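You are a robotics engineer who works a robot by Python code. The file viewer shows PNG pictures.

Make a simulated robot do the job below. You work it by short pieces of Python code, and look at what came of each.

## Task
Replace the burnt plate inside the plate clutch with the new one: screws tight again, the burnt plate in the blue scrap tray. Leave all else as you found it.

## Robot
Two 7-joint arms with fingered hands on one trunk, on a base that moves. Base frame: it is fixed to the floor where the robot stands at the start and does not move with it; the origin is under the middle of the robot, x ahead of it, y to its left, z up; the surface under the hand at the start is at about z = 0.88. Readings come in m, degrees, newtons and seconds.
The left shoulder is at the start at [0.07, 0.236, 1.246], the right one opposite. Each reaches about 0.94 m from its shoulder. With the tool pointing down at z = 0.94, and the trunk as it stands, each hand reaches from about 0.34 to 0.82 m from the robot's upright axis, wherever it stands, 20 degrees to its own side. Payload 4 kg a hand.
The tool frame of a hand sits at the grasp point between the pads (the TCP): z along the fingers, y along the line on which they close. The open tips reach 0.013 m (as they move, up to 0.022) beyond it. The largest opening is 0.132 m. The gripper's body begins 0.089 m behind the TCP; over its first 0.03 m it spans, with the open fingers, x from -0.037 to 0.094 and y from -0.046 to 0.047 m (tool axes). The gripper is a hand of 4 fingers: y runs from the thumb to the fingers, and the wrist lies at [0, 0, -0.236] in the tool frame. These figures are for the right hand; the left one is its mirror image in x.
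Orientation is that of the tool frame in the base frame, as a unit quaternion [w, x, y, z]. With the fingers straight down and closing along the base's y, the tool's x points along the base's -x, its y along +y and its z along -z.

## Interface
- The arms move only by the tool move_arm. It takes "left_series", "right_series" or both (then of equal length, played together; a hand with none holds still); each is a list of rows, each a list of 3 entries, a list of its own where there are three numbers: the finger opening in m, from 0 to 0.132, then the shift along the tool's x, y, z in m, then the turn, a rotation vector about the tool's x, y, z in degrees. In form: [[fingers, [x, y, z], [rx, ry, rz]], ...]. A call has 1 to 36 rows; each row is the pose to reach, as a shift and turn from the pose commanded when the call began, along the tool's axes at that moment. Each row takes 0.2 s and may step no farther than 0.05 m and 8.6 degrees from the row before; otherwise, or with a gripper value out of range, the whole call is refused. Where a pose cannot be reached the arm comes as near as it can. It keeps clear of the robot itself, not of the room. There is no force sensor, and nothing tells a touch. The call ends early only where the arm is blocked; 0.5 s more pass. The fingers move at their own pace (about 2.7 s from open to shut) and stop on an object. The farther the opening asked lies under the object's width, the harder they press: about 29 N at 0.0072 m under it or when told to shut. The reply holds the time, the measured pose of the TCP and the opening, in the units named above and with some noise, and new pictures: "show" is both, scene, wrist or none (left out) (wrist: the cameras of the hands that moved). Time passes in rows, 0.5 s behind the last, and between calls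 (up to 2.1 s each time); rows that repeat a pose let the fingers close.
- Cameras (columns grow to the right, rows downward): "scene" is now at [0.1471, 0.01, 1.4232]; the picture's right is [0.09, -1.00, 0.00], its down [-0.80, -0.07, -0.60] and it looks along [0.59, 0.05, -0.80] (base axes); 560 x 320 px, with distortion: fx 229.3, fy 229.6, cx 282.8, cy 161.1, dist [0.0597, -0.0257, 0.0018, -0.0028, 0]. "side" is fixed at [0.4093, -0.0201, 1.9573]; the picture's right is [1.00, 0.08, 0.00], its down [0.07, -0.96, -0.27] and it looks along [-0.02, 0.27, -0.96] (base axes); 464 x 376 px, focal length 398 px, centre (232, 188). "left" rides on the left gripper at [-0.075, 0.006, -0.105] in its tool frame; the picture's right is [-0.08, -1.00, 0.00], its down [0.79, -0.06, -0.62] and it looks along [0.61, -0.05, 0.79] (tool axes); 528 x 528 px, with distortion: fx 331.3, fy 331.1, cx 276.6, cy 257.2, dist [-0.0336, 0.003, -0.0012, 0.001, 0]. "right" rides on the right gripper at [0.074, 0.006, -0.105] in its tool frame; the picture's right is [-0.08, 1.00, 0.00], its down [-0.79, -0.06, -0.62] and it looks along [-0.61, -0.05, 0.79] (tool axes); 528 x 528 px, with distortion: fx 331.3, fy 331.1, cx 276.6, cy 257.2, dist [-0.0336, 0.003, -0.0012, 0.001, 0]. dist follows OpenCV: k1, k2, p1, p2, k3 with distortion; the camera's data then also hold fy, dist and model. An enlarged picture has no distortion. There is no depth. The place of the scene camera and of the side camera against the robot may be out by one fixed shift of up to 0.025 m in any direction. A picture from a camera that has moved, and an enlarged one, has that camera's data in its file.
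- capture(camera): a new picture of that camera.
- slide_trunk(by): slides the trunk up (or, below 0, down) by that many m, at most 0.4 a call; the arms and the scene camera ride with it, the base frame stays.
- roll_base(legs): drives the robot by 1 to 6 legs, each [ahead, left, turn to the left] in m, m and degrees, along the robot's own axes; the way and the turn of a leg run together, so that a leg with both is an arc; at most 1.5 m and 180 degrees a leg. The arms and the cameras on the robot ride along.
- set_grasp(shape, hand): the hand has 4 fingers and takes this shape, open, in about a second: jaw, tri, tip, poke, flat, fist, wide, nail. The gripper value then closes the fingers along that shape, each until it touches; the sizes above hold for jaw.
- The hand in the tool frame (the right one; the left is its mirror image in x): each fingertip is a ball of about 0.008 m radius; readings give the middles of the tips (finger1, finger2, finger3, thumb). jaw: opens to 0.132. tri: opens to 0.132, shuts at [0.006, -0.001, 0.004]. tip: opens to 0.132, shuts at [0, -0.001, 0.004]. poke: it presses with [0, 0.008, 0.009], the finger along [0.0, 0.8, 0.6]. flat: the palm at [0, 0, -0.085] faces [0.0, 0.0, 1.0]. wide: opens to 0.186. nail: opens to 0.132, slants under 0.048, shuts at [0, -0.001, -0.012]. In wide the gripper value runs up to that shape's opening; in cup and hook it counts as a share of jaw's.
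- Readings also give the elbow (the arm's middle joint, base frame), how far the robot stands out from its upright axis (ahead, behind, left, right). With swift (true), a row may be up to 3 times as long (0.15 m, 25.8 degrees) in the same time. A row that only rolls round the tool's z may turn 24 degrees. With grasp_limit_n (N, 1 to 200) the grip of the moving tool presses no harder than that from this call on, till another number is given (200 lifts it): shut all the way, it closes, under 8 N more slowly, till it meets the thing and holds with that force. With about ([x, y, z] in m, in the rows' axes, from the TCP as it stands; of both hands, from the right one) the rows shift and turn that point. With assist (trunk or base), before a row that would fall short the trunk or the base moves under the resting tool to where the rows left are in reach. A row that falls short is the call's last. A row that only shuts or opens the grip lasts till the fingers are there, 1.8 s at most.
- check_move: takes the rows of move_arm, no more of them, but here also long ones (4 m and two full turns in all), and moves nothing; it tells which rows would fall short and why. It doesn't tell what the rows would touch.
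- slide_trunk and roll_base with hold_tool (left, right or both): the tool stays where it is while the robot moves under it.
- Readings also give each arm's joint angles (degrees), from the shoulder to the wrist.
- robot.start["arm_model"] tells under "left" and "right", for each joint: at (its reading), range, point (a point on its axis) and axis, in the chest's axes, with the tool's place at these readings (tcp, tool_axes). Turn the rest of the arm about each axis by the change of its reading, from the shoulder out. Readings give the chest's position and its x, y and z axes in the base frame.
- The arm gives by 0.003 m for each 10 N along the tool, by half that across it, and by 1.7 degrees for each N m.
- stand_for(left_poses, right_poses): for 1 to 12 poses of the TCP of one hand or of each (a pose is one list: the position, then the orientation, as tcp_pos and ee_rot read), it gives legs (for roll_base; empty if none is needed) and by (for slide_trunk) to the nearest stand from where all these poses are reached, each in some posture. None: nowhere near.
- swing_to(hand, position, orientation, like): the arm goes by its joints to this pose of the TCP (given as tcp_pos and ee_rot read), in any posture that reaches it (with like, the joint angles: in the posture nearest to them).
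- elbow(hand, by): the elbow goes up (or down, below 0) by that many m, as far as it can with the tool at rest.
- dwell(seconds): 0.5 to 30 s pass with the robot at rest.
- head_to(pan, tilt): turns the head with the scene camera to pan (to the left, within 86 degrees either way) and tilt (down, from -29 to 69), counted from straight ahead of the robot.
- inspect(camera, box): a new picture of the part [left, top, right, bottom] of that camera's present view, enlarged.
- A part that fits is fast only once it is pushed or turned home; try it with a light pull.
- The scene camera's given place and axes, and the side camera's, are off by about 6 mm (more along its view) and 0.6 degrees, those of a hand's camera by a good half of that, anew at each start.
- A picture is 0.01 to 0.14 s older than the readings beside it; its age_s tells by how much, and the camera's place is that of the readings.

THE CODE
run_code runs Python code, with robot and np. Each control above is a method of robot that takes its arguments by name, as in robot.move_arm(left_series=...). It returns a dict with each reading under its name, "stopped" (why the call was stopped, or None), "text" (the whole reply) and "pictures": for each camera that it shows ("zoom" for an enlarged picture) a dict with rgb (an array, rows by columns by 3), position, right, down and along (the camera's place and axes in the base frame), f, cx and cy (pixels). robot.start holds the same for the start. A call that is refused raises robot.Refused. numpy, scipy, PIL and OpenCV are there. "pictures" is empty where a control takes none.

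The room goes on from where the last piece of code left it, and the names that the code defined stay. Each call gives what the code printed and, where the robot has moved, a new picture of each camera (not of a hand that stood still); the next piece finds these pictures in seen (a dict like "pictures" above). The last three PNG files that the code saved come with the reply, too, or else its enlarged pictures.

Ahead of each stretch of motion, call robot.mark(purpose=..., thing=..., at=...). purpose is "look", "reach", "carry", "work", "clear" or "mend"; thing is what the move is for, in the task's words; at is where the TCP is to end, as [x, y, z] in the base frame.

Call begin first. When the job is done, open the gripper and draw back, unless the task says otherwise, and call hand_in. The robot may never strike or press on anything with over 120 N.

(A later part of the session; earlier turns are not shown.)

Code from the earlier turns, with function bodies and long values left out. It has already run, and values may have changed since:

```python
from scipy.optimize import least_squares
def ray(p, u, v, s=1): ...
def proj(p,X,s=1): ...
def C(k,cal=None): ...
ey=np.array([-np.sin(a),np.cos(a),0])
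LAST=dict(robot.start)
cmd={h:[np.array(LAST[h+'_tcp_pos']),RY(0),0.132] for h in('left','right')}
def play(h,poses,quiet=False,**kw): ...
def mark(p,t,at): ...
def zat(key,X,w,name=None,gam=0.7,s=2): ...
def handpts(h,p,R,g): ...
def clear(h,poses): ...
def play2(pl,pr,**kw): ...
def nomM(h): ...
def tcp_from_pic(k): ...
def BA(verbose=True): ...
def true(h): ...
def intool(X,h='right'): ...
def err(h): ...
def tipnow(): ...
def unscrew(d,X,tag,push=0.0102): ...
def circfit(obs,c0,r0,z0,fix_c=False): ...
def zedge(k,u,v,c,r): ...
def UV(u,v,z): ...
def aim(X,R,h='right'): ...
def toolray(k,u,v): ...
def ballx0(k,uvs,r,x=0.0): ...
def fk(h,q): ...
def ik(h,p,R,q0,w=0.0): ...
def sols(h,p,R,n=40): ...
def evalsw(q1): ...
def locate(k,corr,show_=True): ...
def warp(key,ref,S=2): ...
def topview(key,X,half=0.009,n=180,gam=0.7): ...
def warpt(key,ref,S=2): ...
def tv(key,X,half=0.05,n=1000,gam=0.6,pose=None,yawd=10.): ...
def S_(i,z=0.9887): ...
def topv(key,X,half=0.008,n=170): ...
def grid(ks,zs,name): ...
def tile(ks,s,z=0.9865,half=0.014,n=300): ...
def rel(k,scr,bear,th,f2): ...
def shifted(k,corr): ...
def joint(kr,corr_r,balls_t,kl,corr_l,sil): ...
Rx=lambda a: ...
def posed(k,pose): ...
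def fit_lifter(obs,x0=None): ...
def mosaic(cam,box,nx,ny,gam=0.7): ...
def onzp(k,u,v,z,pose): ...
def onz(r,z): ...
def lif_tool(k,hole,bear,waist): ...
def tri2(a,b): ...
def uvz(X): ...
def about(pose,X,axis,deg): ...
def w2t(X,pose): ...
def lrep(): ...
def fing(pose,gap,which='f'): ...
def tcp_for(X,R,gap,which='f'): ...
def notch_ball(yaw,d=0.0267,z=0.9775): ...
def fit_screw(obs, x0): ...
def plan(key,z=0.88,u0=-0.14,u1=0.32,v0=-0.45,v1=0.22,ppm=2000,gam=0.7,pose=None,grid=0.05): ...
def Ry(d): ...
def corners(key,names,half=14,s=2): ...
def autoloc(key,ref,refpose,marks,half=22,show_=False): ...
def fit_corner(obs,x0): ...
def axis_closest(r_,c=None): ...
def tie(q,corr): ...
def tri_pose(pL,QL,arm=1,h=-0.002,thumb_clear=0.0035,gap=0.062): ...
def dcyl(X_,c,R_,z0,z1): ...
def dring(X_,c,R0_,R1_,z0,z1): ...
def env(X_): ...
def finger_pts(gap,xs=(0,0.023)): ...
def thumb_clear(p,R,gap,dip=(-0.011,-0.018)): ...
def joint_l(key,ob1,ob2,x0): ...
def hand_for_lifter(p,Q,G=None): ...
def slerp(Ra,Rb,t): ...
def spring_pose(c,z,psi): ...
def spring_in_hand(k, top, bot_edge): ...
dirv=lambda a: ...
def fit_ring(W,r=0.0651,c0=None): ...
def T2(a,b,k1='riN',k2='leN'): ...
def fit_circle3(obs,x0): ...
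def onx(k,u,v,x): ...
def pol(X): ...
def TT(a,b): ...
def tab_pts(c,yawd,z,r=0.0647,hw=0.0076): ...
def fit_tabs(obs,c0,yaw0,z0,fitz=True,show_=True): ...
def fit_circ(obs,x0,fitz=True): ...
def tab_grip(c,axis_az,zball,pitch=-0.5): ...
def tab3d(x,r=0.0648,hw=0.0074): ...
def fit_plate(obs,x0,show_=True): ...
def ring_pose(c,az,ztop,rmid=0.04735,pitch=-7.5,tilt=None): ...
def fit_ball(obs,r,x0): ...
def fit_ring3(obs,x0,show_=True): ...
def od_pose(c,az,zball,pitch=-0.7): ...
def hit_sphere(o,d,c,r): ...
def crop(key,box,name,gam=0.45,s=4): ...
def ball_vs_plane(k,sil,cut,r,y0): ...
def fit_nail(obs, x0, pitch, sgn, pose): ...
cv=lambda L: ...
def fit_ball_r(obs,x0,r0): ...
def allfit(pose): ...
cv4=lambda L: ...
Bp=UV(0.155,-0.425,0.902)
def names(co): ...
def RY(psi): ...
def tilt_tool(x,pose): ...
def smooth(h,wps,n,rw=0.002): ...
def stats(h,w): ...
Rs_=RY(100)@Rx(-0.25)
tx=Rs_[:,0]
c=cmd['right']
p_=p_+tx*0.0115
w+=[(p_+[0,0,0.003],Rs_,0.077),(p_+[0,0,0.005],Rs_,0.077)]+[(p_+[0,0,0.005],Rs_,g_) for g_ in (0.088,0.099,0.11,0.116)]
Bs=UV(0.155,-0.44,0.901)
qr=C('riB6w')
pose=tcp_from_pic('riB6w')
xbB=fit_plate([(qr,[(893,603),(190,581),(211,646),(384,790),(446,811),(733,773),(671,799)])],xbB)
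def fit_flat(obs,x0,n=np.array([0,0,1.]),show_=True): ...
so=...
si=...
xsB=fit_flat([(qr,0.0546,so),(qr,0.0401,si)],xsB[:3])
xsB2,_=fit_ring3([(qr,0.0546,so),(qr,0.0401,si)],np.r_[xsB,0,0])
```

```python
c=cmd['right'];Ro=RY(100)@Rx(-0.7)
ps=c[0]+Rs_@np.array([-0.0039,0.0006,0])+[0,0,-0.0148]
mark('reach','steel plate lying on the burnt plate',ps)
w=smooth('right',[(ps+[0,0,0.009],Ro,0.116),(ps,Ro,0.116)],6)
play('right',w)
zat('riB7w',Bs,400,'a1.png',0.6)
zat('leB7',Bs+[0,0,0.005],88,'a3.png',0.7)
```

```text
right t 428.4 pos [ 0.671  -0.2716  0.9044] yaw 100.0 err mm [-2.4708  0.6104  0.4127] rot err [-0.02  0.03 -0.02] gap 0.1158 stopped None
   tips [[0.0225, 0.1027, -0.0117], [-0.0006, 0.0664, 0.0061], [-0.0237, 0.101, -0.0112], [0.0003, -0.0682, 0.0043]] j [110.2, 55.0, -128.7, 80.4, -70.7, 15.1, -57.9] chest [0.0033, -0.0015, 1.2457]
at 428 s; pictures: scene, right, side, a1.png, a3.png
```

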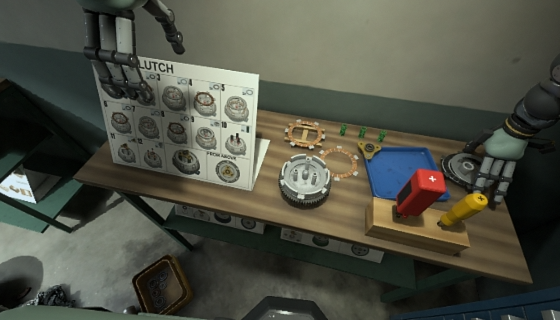

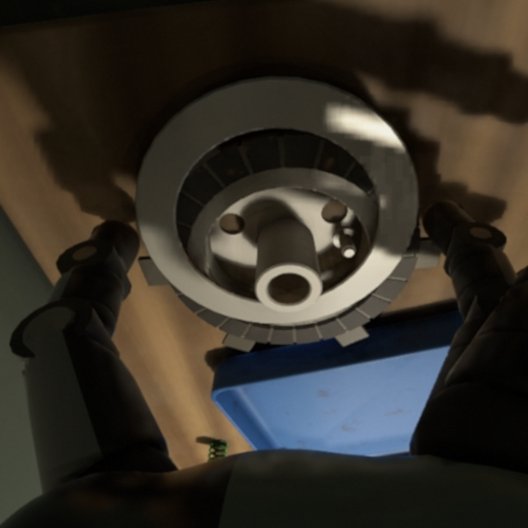

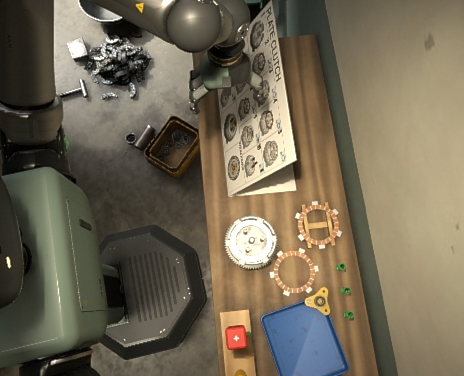

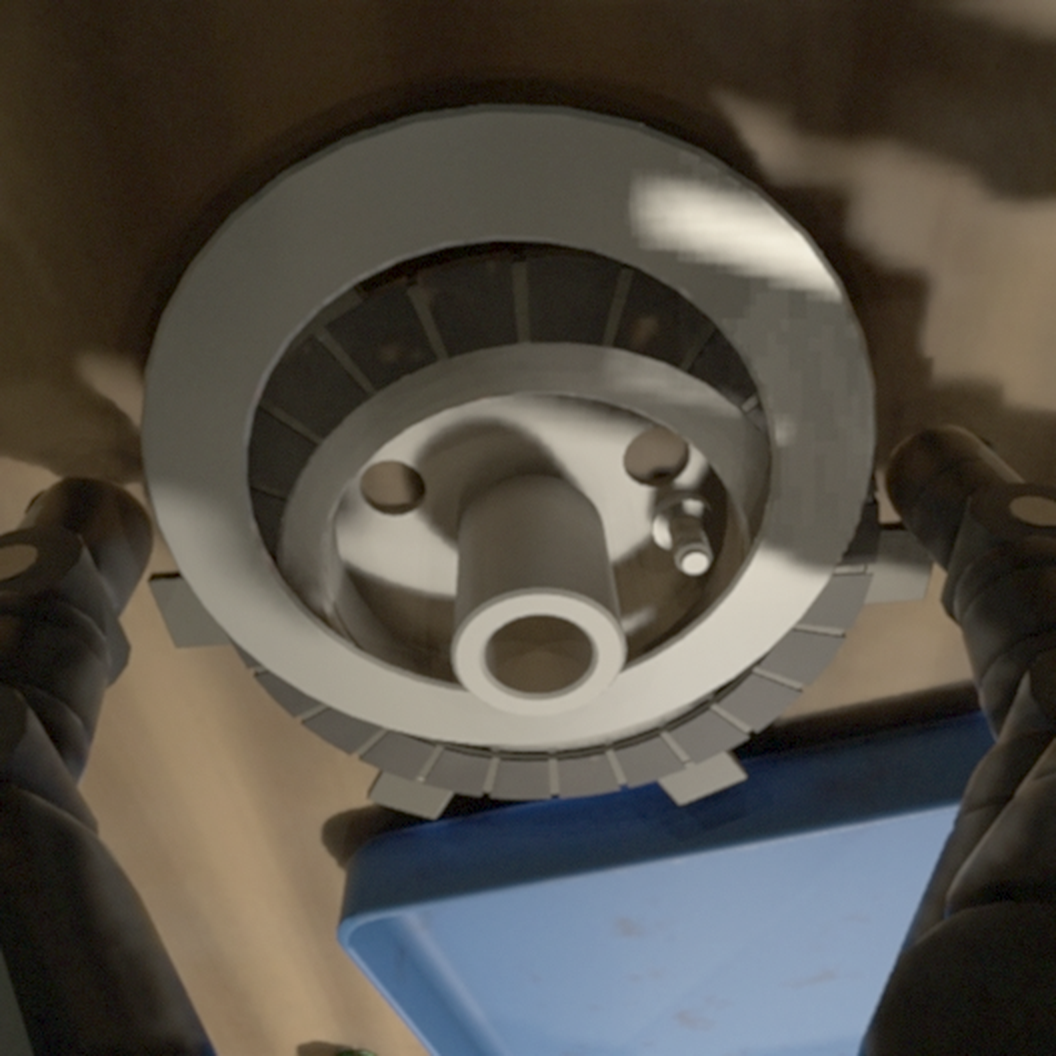

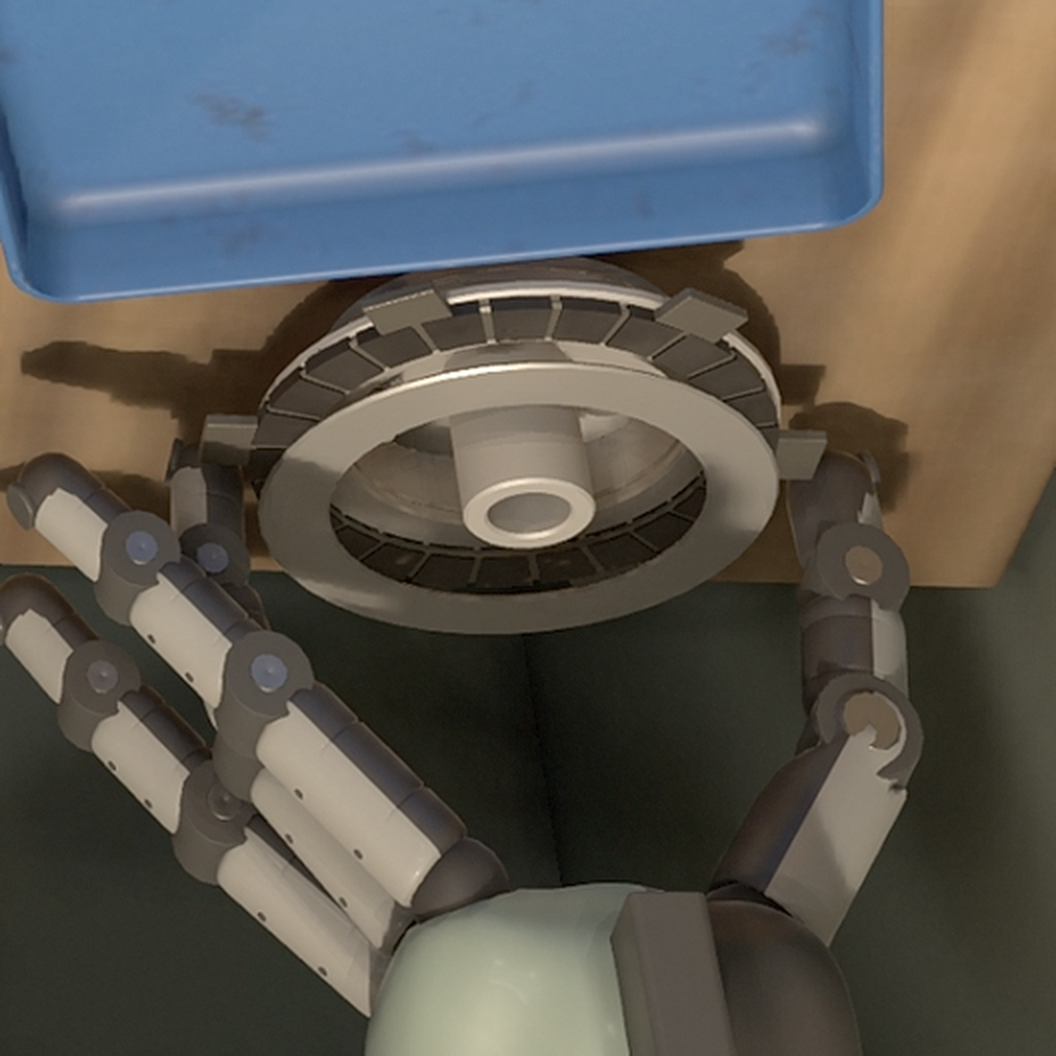

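```python
qr=C('riB7w');pose=tcp_from_pic('riB7w');print(uvz(pose[0]),'pic-cmd',(pose[0]-cmd['right'][0])*1000)
xbB=fit_plate([(qr,[(925,598),(149,580),(175,647),(369,798),(437,820),(747,779),(679,806)])],xbB)
print('burnt in tool',w2t(xbB[:3],pose)*1000,tilt_tool(xbB,pose))
so=[(143,440),(155,350),(200,255),(290,175),(400,125),(510,108),(640,127),(750,185),(835,280),(875,410),(868,500),(835,575),(770,655),(660,724),(530,750),(410,734),(300,688),(215,615),(165,530)]
si=[(247,465),(260,385),(320,305),(410,257),(510,241),(620,258),(715,322),(768,420),(768,500),(735,580),(660,650),(410,675),(330,628),(270,555)]
xsB=fit_flat([(qr,0.0546,so),(qr,0.0401,si)],xsB[:3])
xsB2,_=fit_ring3([(qr,0.0546,so),(qr,0.0401,si)],np.r_[xsB,0,0])
print('steel in tool',w2t(xsB[:3],pose)*1000,w2t(xsB2[:3],pose)*1000)
# heights of the balls against the steel, from the left camera (grazing view)
TBB=tab3d(xbB)[0]
qlB=tie(C('leB7'),[(TBB[(1,'p')],691,292),(TBB[(1,'m')],747,315),(TBB[(2,'p')],364,312),(TBB[(2,'m')],434,293),(TBB[(3,'m')],204,422),(TBB[(3,'p')],200,462),(TBB[(0,'p')],827,438),(TBB[(0,'m')],813,476)])
for nm,X_ in (('f',pose[0]+pose[1]@np.array([0,0.0652,0.0043])),('t',pose[0]+pose[1]@np.array([0,-0.0672,0.003])),('steel',xsB)): print(nm,uvz(X_),np.round(proj(qlB,X_,2)))
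xl=fit_flat([(qlB,0.0546,[(260,505),(285,450),(370,400),(450,379),(540,371),(640,381),(730,410),(778,480),(755,540),(680,595),(600,622),(490,633),(380,616),(290,565)]),(qr,0.0546,so),(qr,0.0401,si)],xsB)
print(fit_ball([(qr,[(887,480),(903,442),(945,425),(893,510)]),(qlB,[(171,490),(243,490),(180,462),(232,468)])],0.008,pose[0]+pose[1]@np.array([0,0.0652,0.0043])))
print(fit_ball([(qr,[(153,535),(135,493),(80,477),(145,565)]),(qlB,[(788,500),(830,451),(862,462)])],0.0095,pose[0]+pose[1]@np.array([0,-0.0672,0.003])))
```

```text
[ 156.9 -443.5  904.2] pic-cmd [-1.3176 -1.5357  0.2297]
plate: centre [ 153.9 -426.6  899.6] tilt [0.49 0.66] yaw 10.55 res [-0.3  0.2 -0.6  0.4  1.7 -0.6 -0.6  1.8 -2.4 -1.3 -0.   0.1  2.9 -0.5]
burnt in tool [-16.9208   2.9778   4.6083] [0.61 0.21]
flat ring: centre [ 157.4 -444.3  901.1] res [ 0.1  0.   0.3 -0.  -0.   0.1  0.2 -0.  -0.2 -0.2  0.2  0.3  1.   2.   1.7  0.2 -0.2 -0.3 -0.4 -0.2  0.5  0.5  0.  -0.2  0.1 -0.2 -0.4 -0.7 -0.5
 -0.3 -0.1 -0.7 -0.5]
ring: centre [ 157.8 -444.2  900.7] slope up along u,v (deg) [-1.3  1.3] res [ 0.5  0.1  0.2 -0.3 -0.3 -0.1  0.2  0.2  0.2  0.   0.2 -0.1  0.1  0.8  0.7 -0.2  0.   0.2  0.1 -0.2  0.2  0.  -0.4 -0.5  0.1  0.1 -0.  -0.5 -0.6
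 -0.8 -0.2 -0.6 -0.4]
steel in tool [ 0.7378 -0.496   3.0625] [ 0.6935 -0.9247  3.5055]
tie mm [2.58 2.37] [-0.4  2.3  0.2  0.3 -2.1 -1.5 -2.9 -2.   3.6  5.5 -0.2  2.7  1.4 -3.2  0.6 -4.3]
f [  91.7 -443.5  900.8] [207. 490.]
t [ 224.1 -443.5  900.3] [830. 504.]
steel [ 157.4 -444.3  901.1] [517. 501.]
flat ring: centre [ 157.4 -444.5  901.7] res [-0.4  0.5 -0.9 -2.2 -2.9 -2.9 -0.7 -0.2 -0.1  0.1  0.1 -0.7 -2.1 -2.5 -0.1 -0.2  0.1 -0.2 -0.2 -0.1 -0.  -0.2 -0.4 -0.5 -0.  -0.   0.7  1.7  1.4
 -0.2 -0.5 -0.6 -0.7 -0.4  0.3  0.3 -0.1 -0.3 -0.  -0.3 -0.6 -0.9 -0.7 -0.5 -0.4 -1.  -0.8]
(array([ 0.6081, -0.2858,  0.9013]), array([ 0.04,  0.23, -0.  ,  0.48, -0.41, -0.41,  0.32, -0.51]))
(array([ 0.7392, -0.2616,  0.8992]), array([ 0.01,  0.31, -0.14, -0.01, -0.11, -0.25,  0.18]))
at 428 s; pictures: none, as the robot has not moved
```

```python
c=cmd['right'];Ro=RY(100)@Rx(-0.5)
ps=c[0]+Ro@np.array([0.0006,0,0])+[0,0,-0.0002]
mark('carry','steel plate',UV(0.187,0.032,0.9))
play('right',[(ps,Ro,0.116)]+[(ps,Ro,0.098)]*5,grasp_limit_n=7)
zat('riB8w',Bs,400,'a1.png',0.6)
if LAST['right_finger_gap']>0.1075:
    play('right',[(ps+[0,0,dz],Ro,0.098) for dz in (0.001,0.003,0.005,0.006)])
zat('riB9w',Bs,400,'a2.png',0.6)
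zat('leB9',Bs+[0,0,0.005],88,'a3.png',0.7)
```

```text
right t 430.4 pos [ 0.6715 -0.2725  0.9051] yaw 100.0 err mm [-2.075   0.3013  1.3127] rot err [ 0.07 -0.33 -0.02] gap 0.0982 stopped None
   tips [[0.0229, 0.0871, 0.0], [0.0003, 0.0536, 0.0061], [-0.0232, 0.0855, 0.0], [0.0, -0.0591, 0.0041]] j [110.3, 55.5, -128.6, 80.9, -70.4, 14.7, -57.9] chest [0.0032, -0.0015, 1.2457]
at 430 s; pictures: scene, right, side, a1.png, a2.png, a3.png
```

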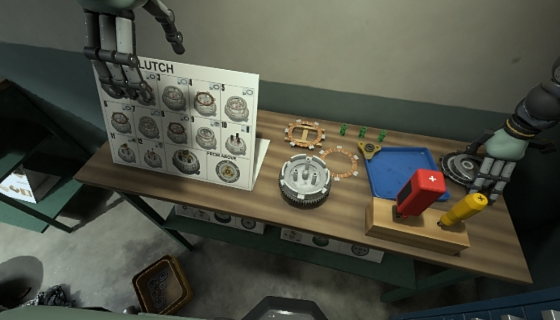

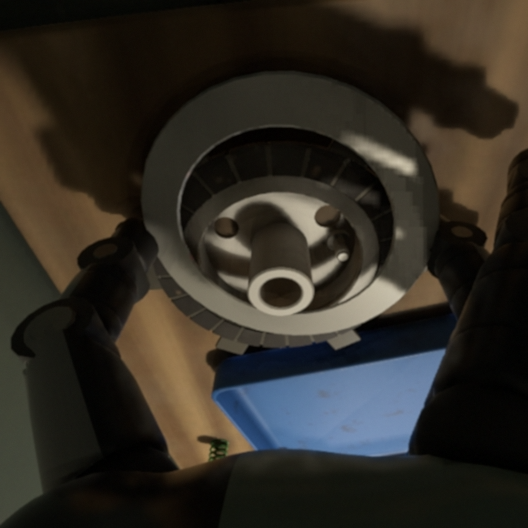

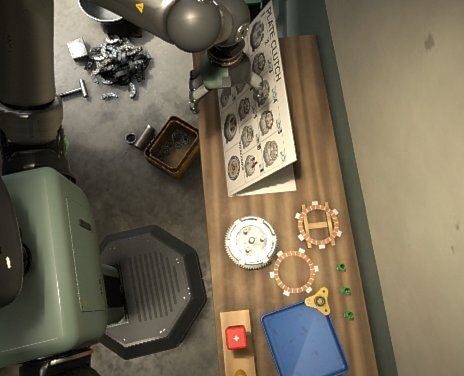

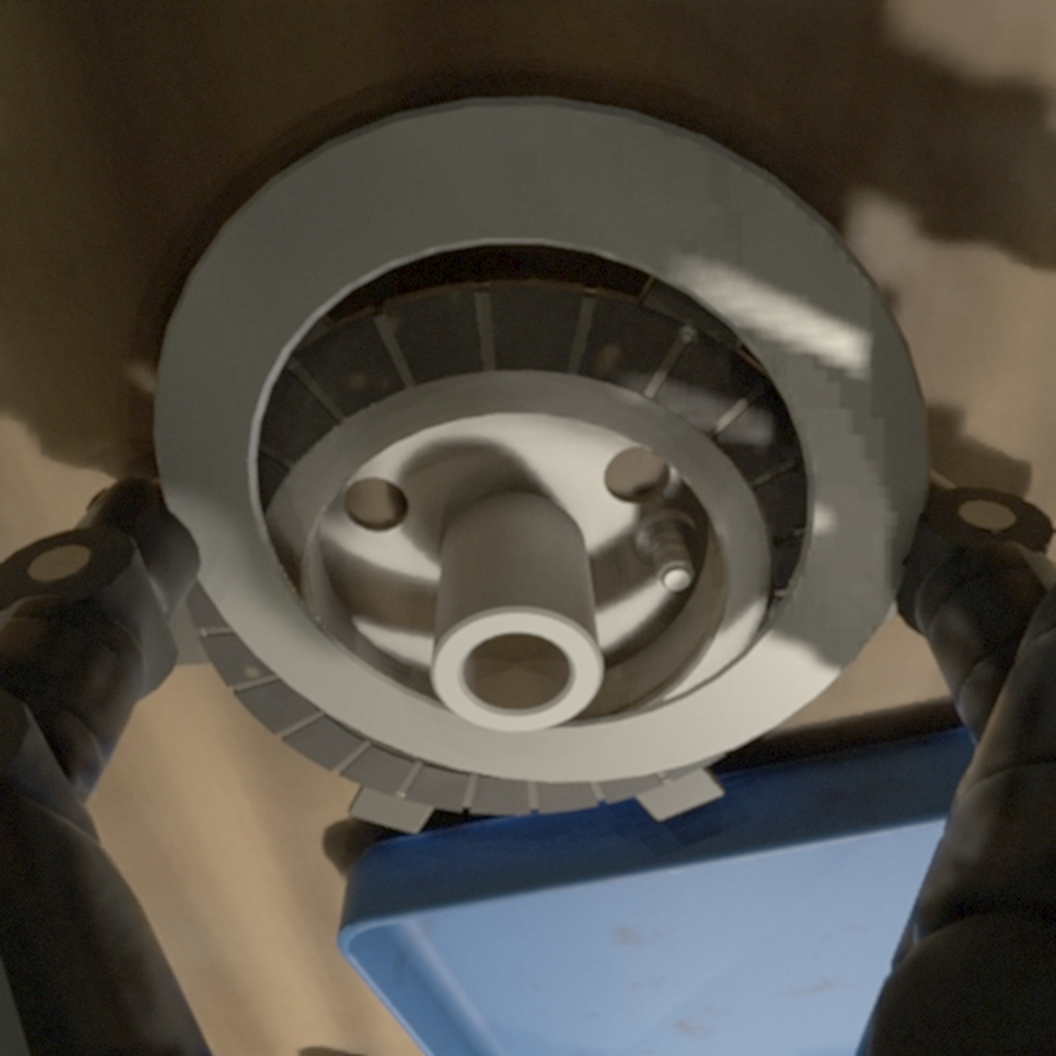

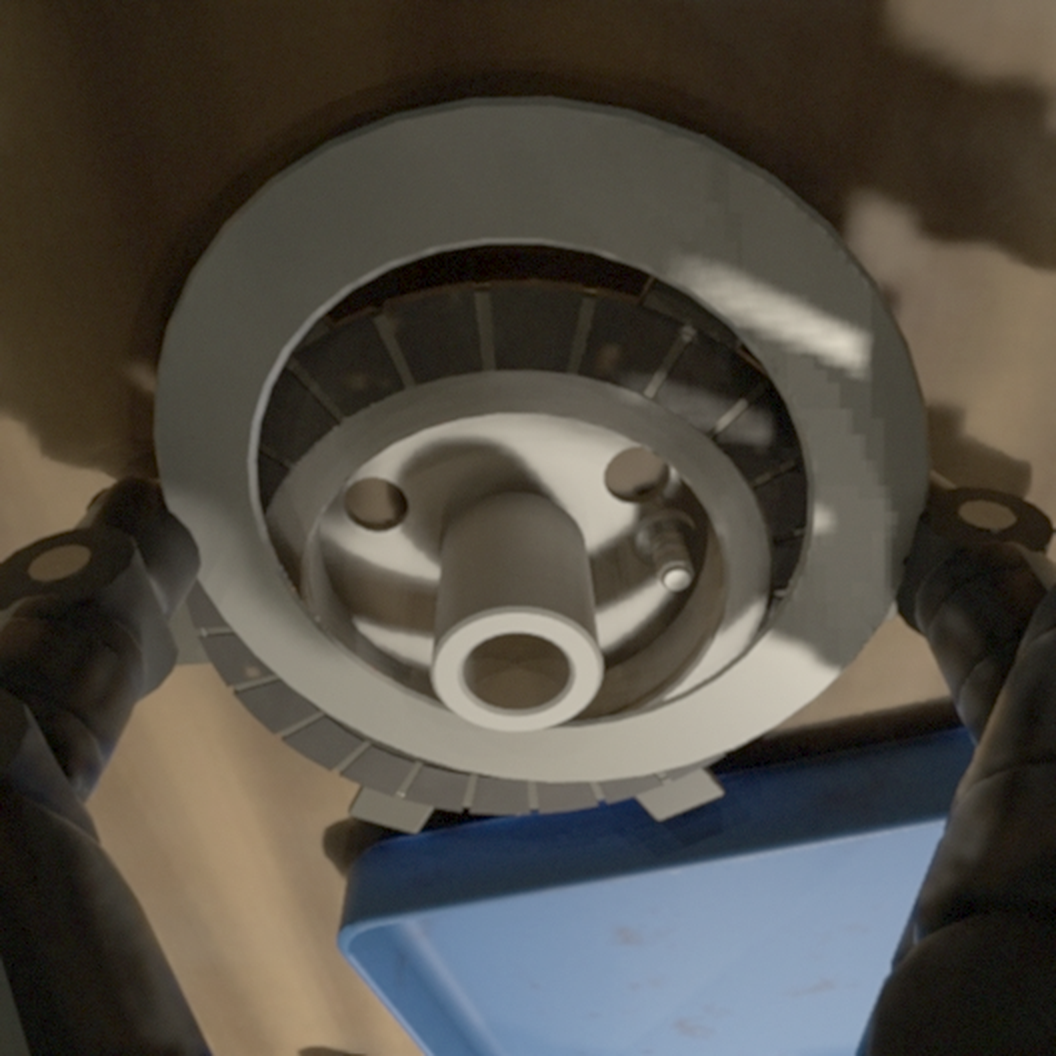

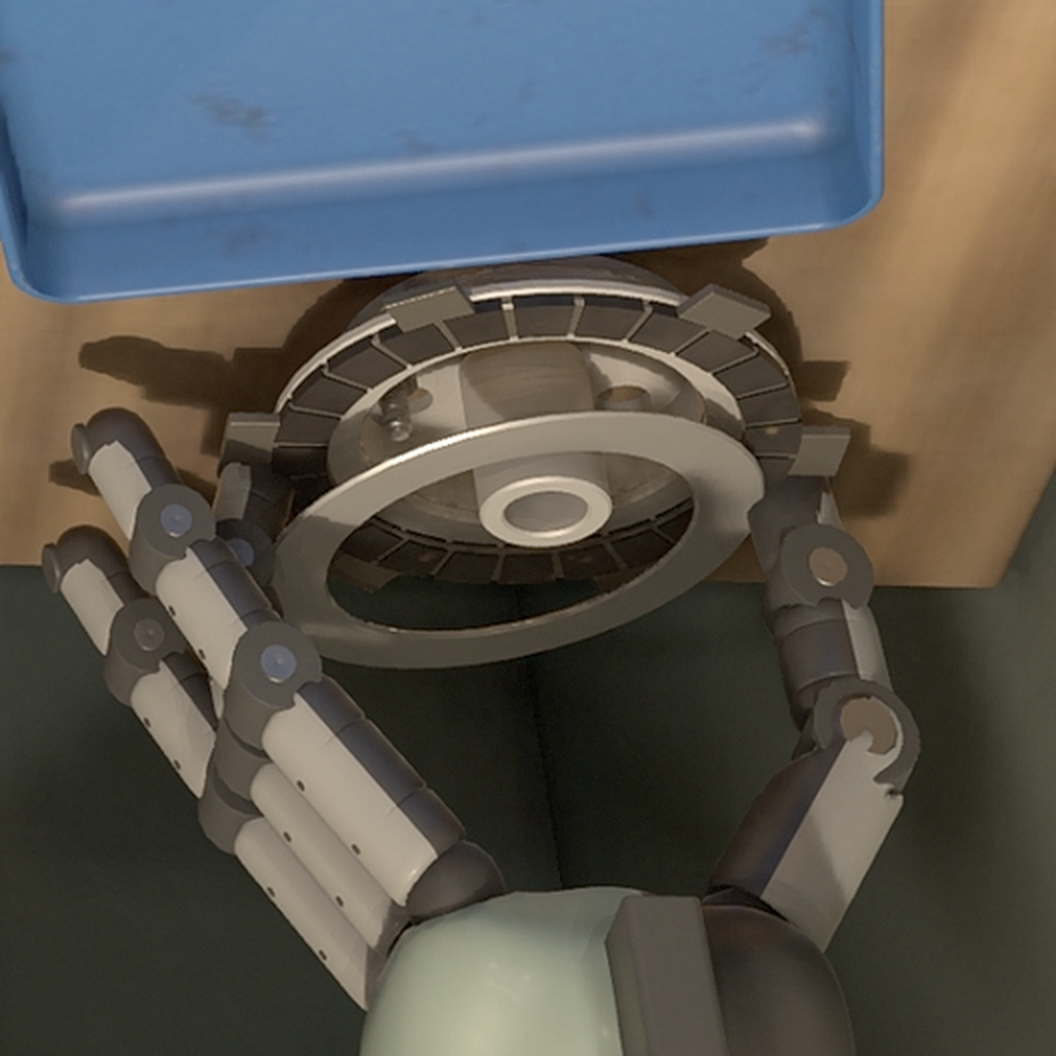

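```python
qr=C('riB9w');pose=tcp_from_pic('riB9w')
qlB=dict(C('leB9'));qlB['position']=qlB['position']+0.0026*qlB['right']+0.0024*qlB['down']
so=[(155,420),(168,330),(215,240),(290,170),(400,120),(530,102),(650,120),(760,175),(860,275),(915,380),(928,460),(890,605),(835,680),(730,750),(560,782),(420,758),(300,695),(215,600)]
si=[(248,470),(262,385),(310,315),(400,262),(510,238),(620,255),(730,320),(795,410),(812,510),(790,600),(720,680),(620,720),(400,690),(320,635),(265,550)]
lo=[(275,565),(310,515),(380,470),(480,432),(590,416),(680,423),(745,455),(764,490),(730,555),(650,607),(540,648),(430,668),(340,662)]
li=[(327,583),(350,540),(420,495),(520,460),(610,450),(680,470),(694,500),(660,555),(570,605),(450,630),(360,620)]
xsT,nT=fit_ring3([(qr,0.0546,so),(qr,0.0401,si),(qlB,0.0546,lo),(qlB,0.0401,li)],np.r_[xsB+[0,0,0.01],0,10])
ct=w2t(xsT[:3],pose);nt_=pose[1].T@nT
yv=np.array([0,1.,0]);yv=yv-nt_*(yv@nt_);yv/=np.linalg.norm(yv)
print('centre',ct*1000,'finger end',(ct+0.0546*yv)*1000,'thumb end',(ct-0.0546*yv)*1000,nt_)
zat('riB9f',pose[0]+pose[1]@np.array([0,0.06,-0.01]),130,'a1.png',0.4)
zat('riB9t',pose[0]+pose[1]@np.array([0,-0.055,0.0]),130,'a2.png',0.4)
zat('scB9',Bs+[0,0,0.01],94,'a3.png',0.6)
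```

```text
ring: centre [ 156.1 -446.2  909.6] slope up along u,v (deg) [-8.7  2.9] res [-0.1 -0.2 -0.3 -0.6 -0.8 -0.6 -0.4 -0.6 -0.9 -0.6 -0.5 -1.  -0.8 -0.9 -1.  -0.5  0.  -0.7  0.5  0.6  0.2 -0.5 -0.1  0.1  0.2  0.2 -0.1  0.2  0.4
 -0.2  0.1  1.   0.7 -1.6  0.2  0.6  0.9 -0.6 -1.8 -2.3 -1.1  0.1 -0.2  0.2  1.5  1.   0.3 -0.4 -1.9 -1.2 -0.1 -0.5 -1.6 -2.6 -2.5 -2.  -0.4]
centre [ 3.6562  1.1769 -4.9756] finger end [  4.0423  55.1803 -13.016 ] thumb end [  3.2701 -52.8264   3.0648] [ 0.0474 -0.1474 -0.9879]
at 430 s; pictures: a1.png, a2.png, a3.png
```

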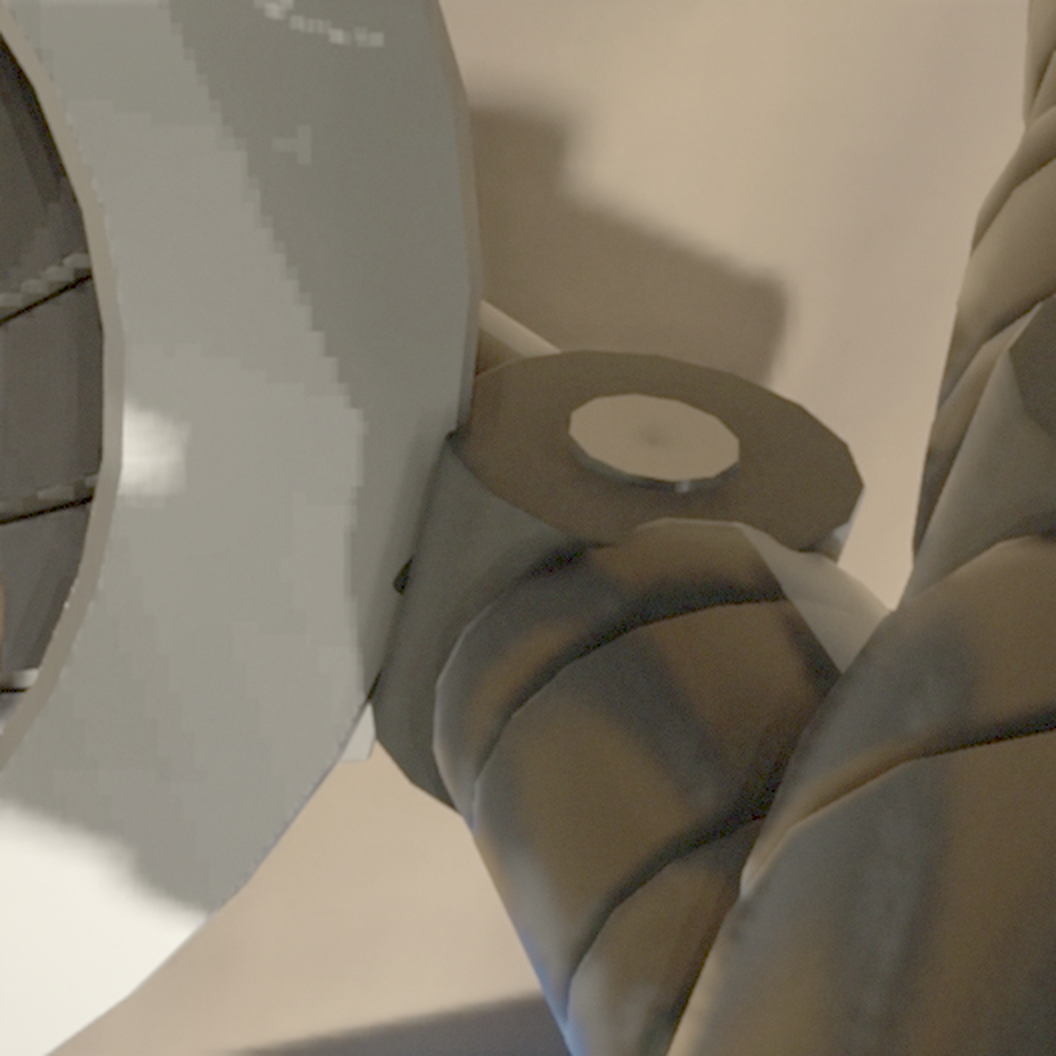

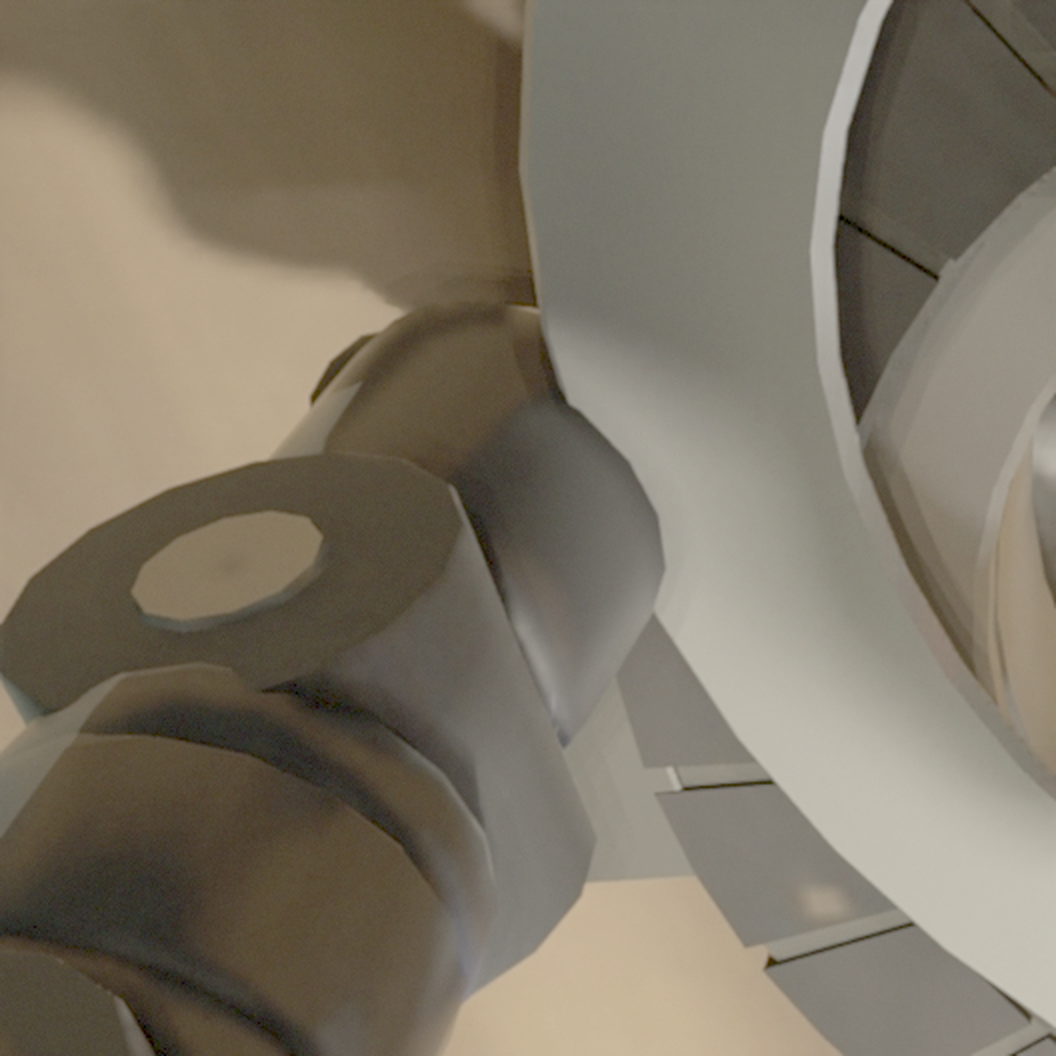

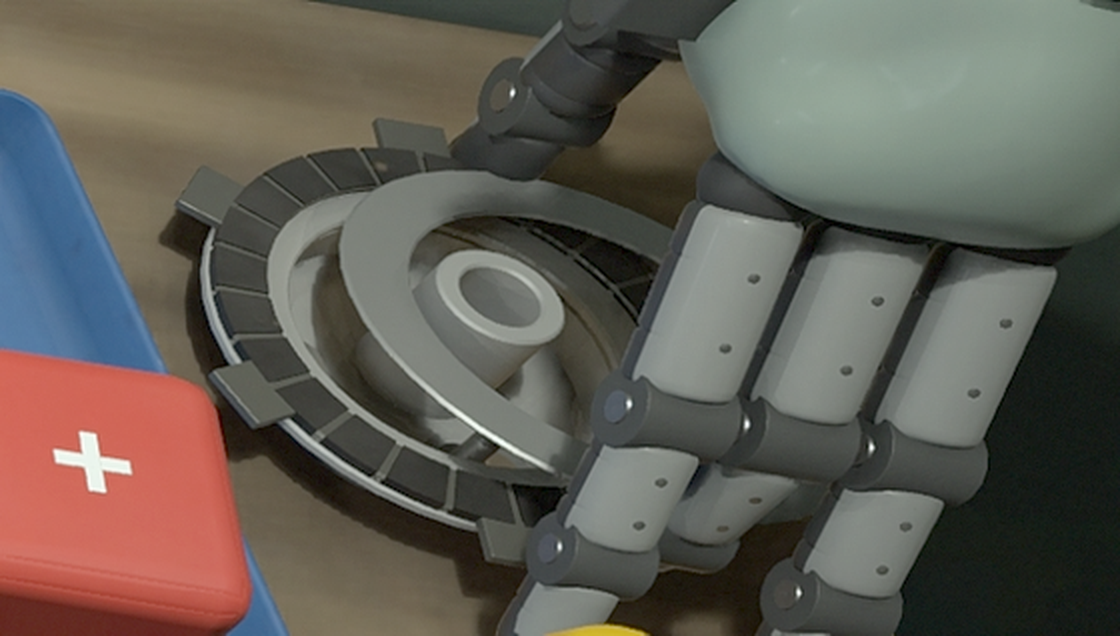

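```python
c=cmd['right'];p_=c[0].copy()
play('right',[(p_+[0,0,dz],Ro,0.098) for dz in (-0.001,-0.0016,-0.0016,0,0.003,0.006,0.008)])
zat('riB10w',Bs,400,'a2.png',0.6)
zat('leB10',Bs+[0,0,0.005],88,'a3.png',0.7)
```

```text
right t 432.3 pos [ 0.6725 -0.2722  0.9126] yaw 100.0 err mm [-1.075   0.6013  0.8127] rot err [ 0.07 -0.33 -0.02] gap 0.0966 stopped None
   tips [[0.0234, 0.0895, -0.0021], [0.0008, 0.0535, 0.0051], [-0.0232, 0.0885, -0.0018], [-0.0003, -0.0578, 0.004]] j [111.2, 55.6, -128.3, 80.9, -71.5, 15.0, -58.1] chest [0.0035, -0.0015, 1.2457]
at 432 s; pictures: scene, right, side, a2.png, a3.png
```

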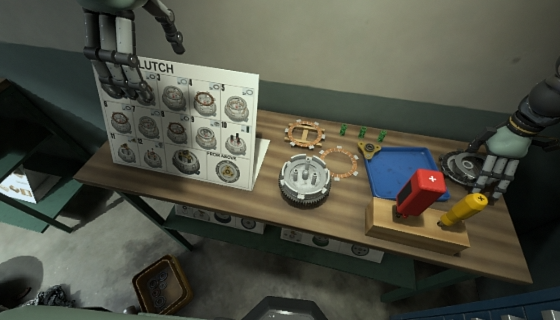

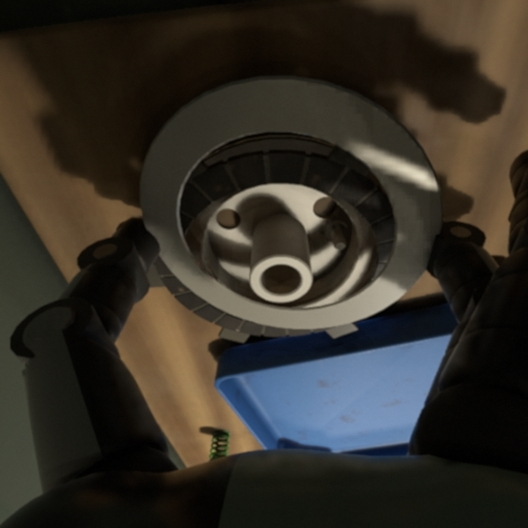

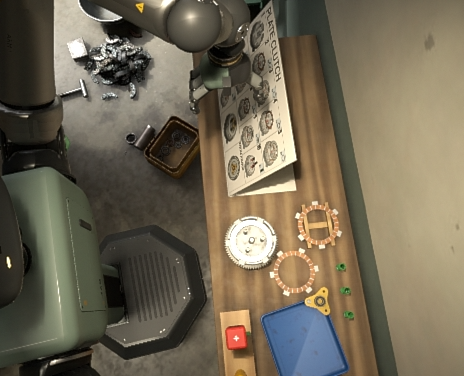

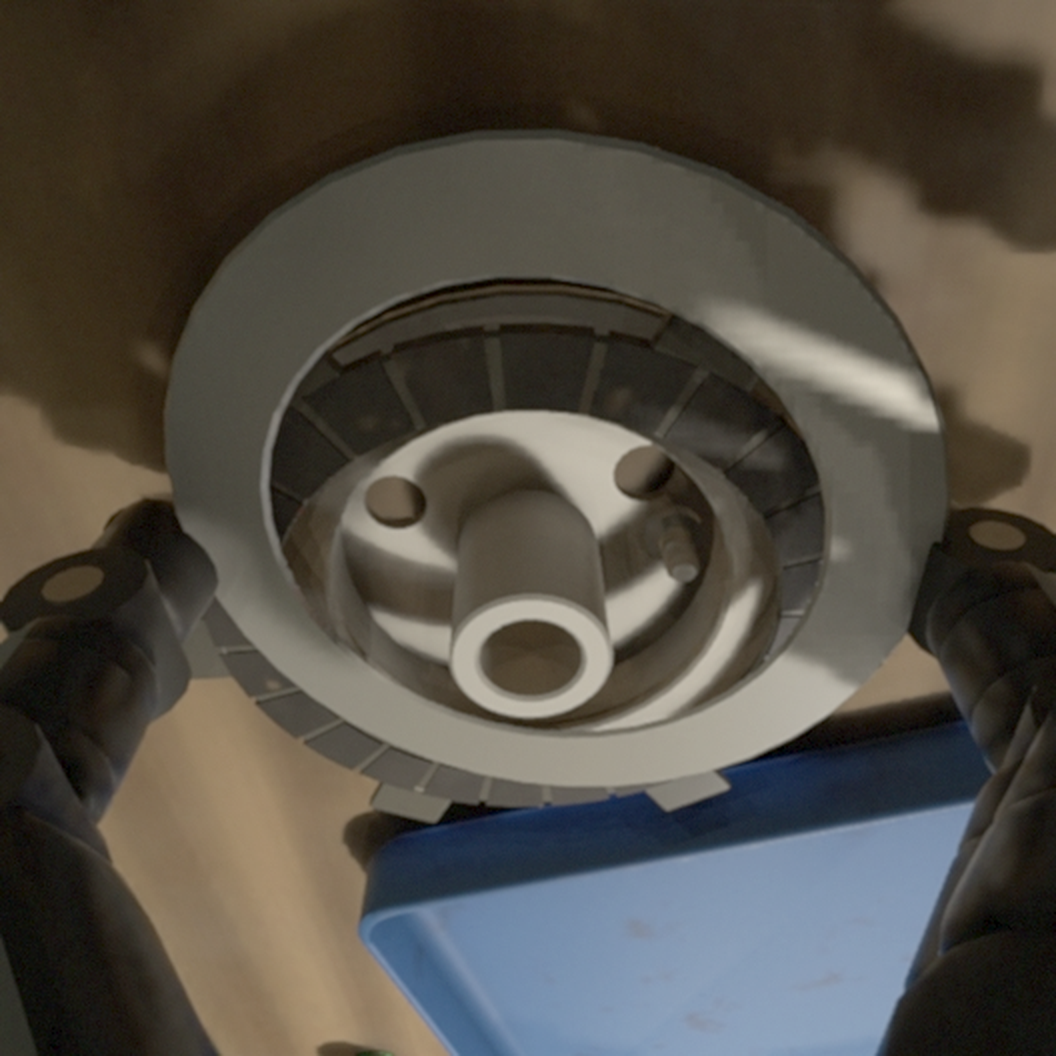

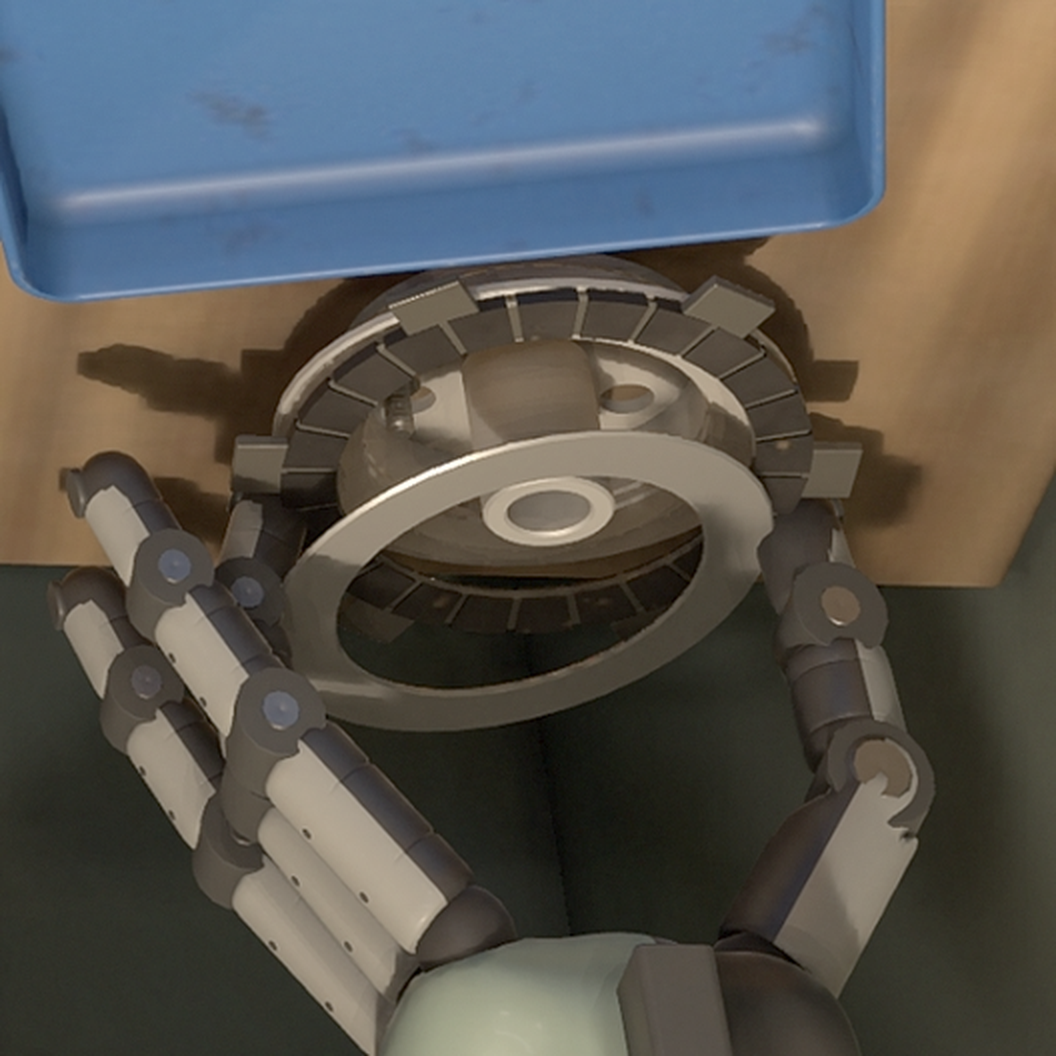

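```python
qr=C('riB10w');pose=tcp_from_pic('riB10w')
qlB=dict(C('leB10'));qlB['position']=qlB['position']+0.0026*qlB['right']+0.0024*qlB['down']
so=[(166,440),(180,350),(230,265),(310,197),(420,150),(530,137),(650,152),(770,208),(870,300),(930,400),(946,490),(905,635),(850,695),(750,758),(580,786),(440,762),(320,705),(235,620)]
si=[(262,480),(275,410),(325,340),(410,292),(520,276),(630,292),(740,350),(810,440),(828,540),(800,630),(730,695),(620,733),(420,706),(335,655),(278,570)]
lo=[(285,600),(320,545),(385,495),(480,456),(590,436),(690,440),(755,475),(775,520),(740,600),(660,660),(550,708),(430,731),(345,724)]
li=[(336,630),(355,580),(420,525),(520,485),(620,472),(685,490),(706,535),(672,605),(580,660),(460,686),(370,676)]
xsT,nT=fit_ring3([(qr,0.0546,so),(qr,0.0401,si),(qlB,0.0546,lo),(qlB,0.0401,li)],xsT+[0,0,0.008,0,0])
def ring_in_hand(x,n,pose):
    ct=w2t(x[:3],pose);nt_=pose[1].T@n
    yv=np.array([0,1.,0]);yv=yv-nt_*(yv@nt_);yv/=np.linalg.norm(yv)
    print('centre',ct*1000,'finger end',(ct+0.0546*yv)*1000,'thumb end',(ct-0.0546*yv)*1000,nt_)
ring_in_hand(xsT,nT,pose)
xbT=fit_plate([(qr,[(370,805),(435,824),(730,788),(665,812)]),(qlB,[(236,443),(232,492),(861,450),(851,497),(390,310),(461,283),(719,283),(774,308)])],xbB+[0.004,0.003,0.004,0,0,0])
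print('burnt in tool',w2t(xbT[:3],pose)*1000,tilt_tool(xbT,pose))
zat('riB10t',pose[0]+pose[1]@np.array([0,-0.055,0.0]),130,'a2.png',0.4)
zat('scB10',Bs+[0,0,0.01],94,'a3.png',0.6)
```

```text
ring: centre [ 155.2 -447.2  918.5] slope up along u,v (deg) [-10.3  -2.3] res [-0.9 -1.1 -1.3 -1.2 -0.7 -0.3  0.3  0.3  0.2  0.6  0.6  0.3 -0.5 -0.7 -1.4 -1.2 -0.2 -1.1 -0.6 -0.4 -0.2 -0.2 -0.   0.7  1.4  1.5  1.1  1.   0.2
 -0.5  0.4  1.6  0.2 -2.3 -0.3  0.8 -0.1 -0.9  0.1  0.5  1.3  2.1  0.6 -0.1  0.1  0.  -1.1 -1.  -0.8 -0.6  1.2  2.   0.8  1.  -1.  -2.9 -1.3]
centre [ 2.9256 -0.002  -5.5128] finger end [  2.5199  53.7578 -15.0462] thumb end [  3.3313 -53.7617   4.0205] [-0.0419 -0.1748 -0.9837]
plate: centre [ 158.8 -423.2  906.4] tilt [-5.85 -0.52] yaw 11.26 res [-8.6  3.8 -9.8 -0.1 -9.6  1.1 -5.9 -0.6 -0.5  4.5 -3.   0.2  2.   0.  -0.5 -2.5 -4.  -3.5 -6.5 -0.3 -3.6  1.  -0.5  0.3]
burnt in tool [-21.1007  -3.6984   6.6351] [-5.95 -0.2 ]
at 432 s; pictures: a2.png, a3.png
```

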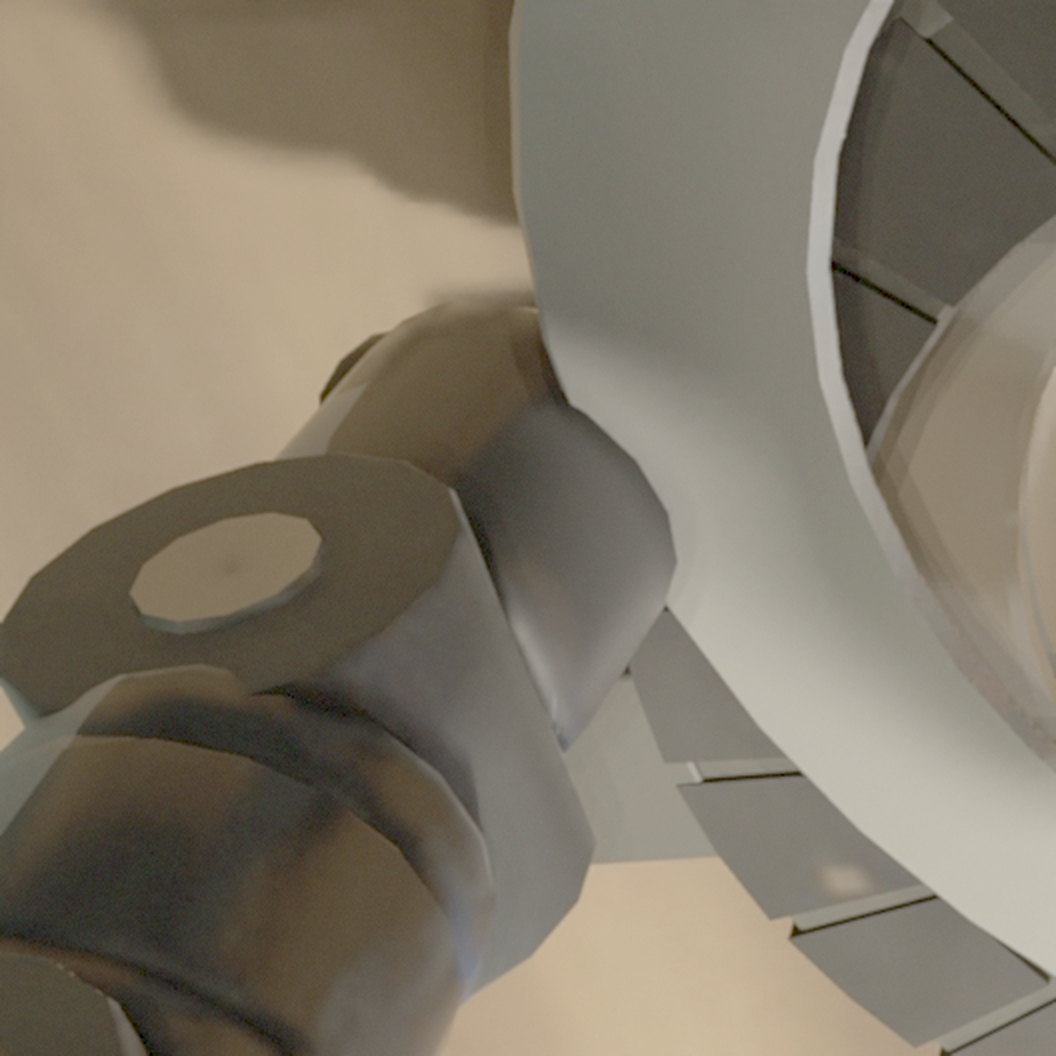

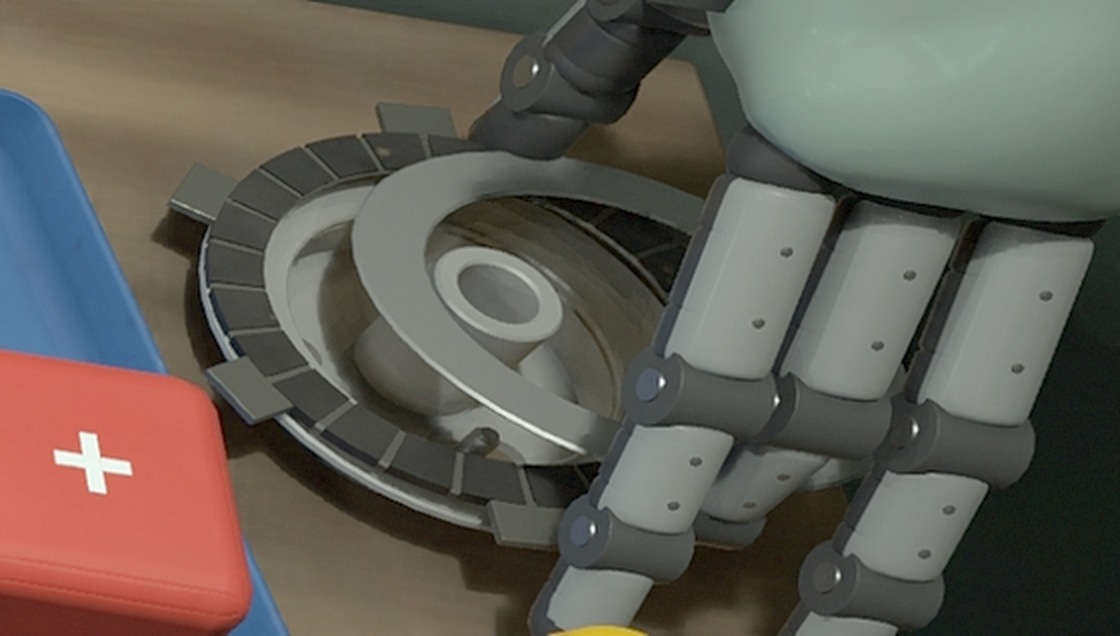

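```python
c=cmd['right'];p_=ps+0.003*ey+[0,0,0.0003]
mark('mend','steel plate lying on the burnt plate',p_)
w=[(p_+[0,0,0.007],Ro,0.098),(p_+[0,0,0.004],Ro,0.098),(p_+[0,0,0.001],Ro,0.098),(p_,Ro,0.098)]+[(p_,Ro,g_) for g_ in (0.103,0.108,0.112,0.116)]
play('right',w)
zat('riB11w',Bs,400,'a2.png',0.6)
zat('leB11',Bs+[0,0,0.005],88,'a3.png',0.7)
```

```text
right t 436.5 pos [ 0.6699 -0.2704  0.9056] yaw 100.0 err mm [-3.154  -0.5531  1.5127] rot err [ 0.07 -0.33 -0.02] gap 0.1167 stopped None
   tips [[0.0227, 0.0981, -0.0084], [0.0004, 0.0664, 0.0051], [-0.0233, 0.1023, -0.0116], [0.0002, -0.0683, 0.0025]] j [110.2, 55.4, -128.1, 81.2, -70.7, 14.5, -57.5] chest [0.0033, -0.0014, 1.2457]
at 436 s; pictures: scene, right, side, a2.png, a3.png
```

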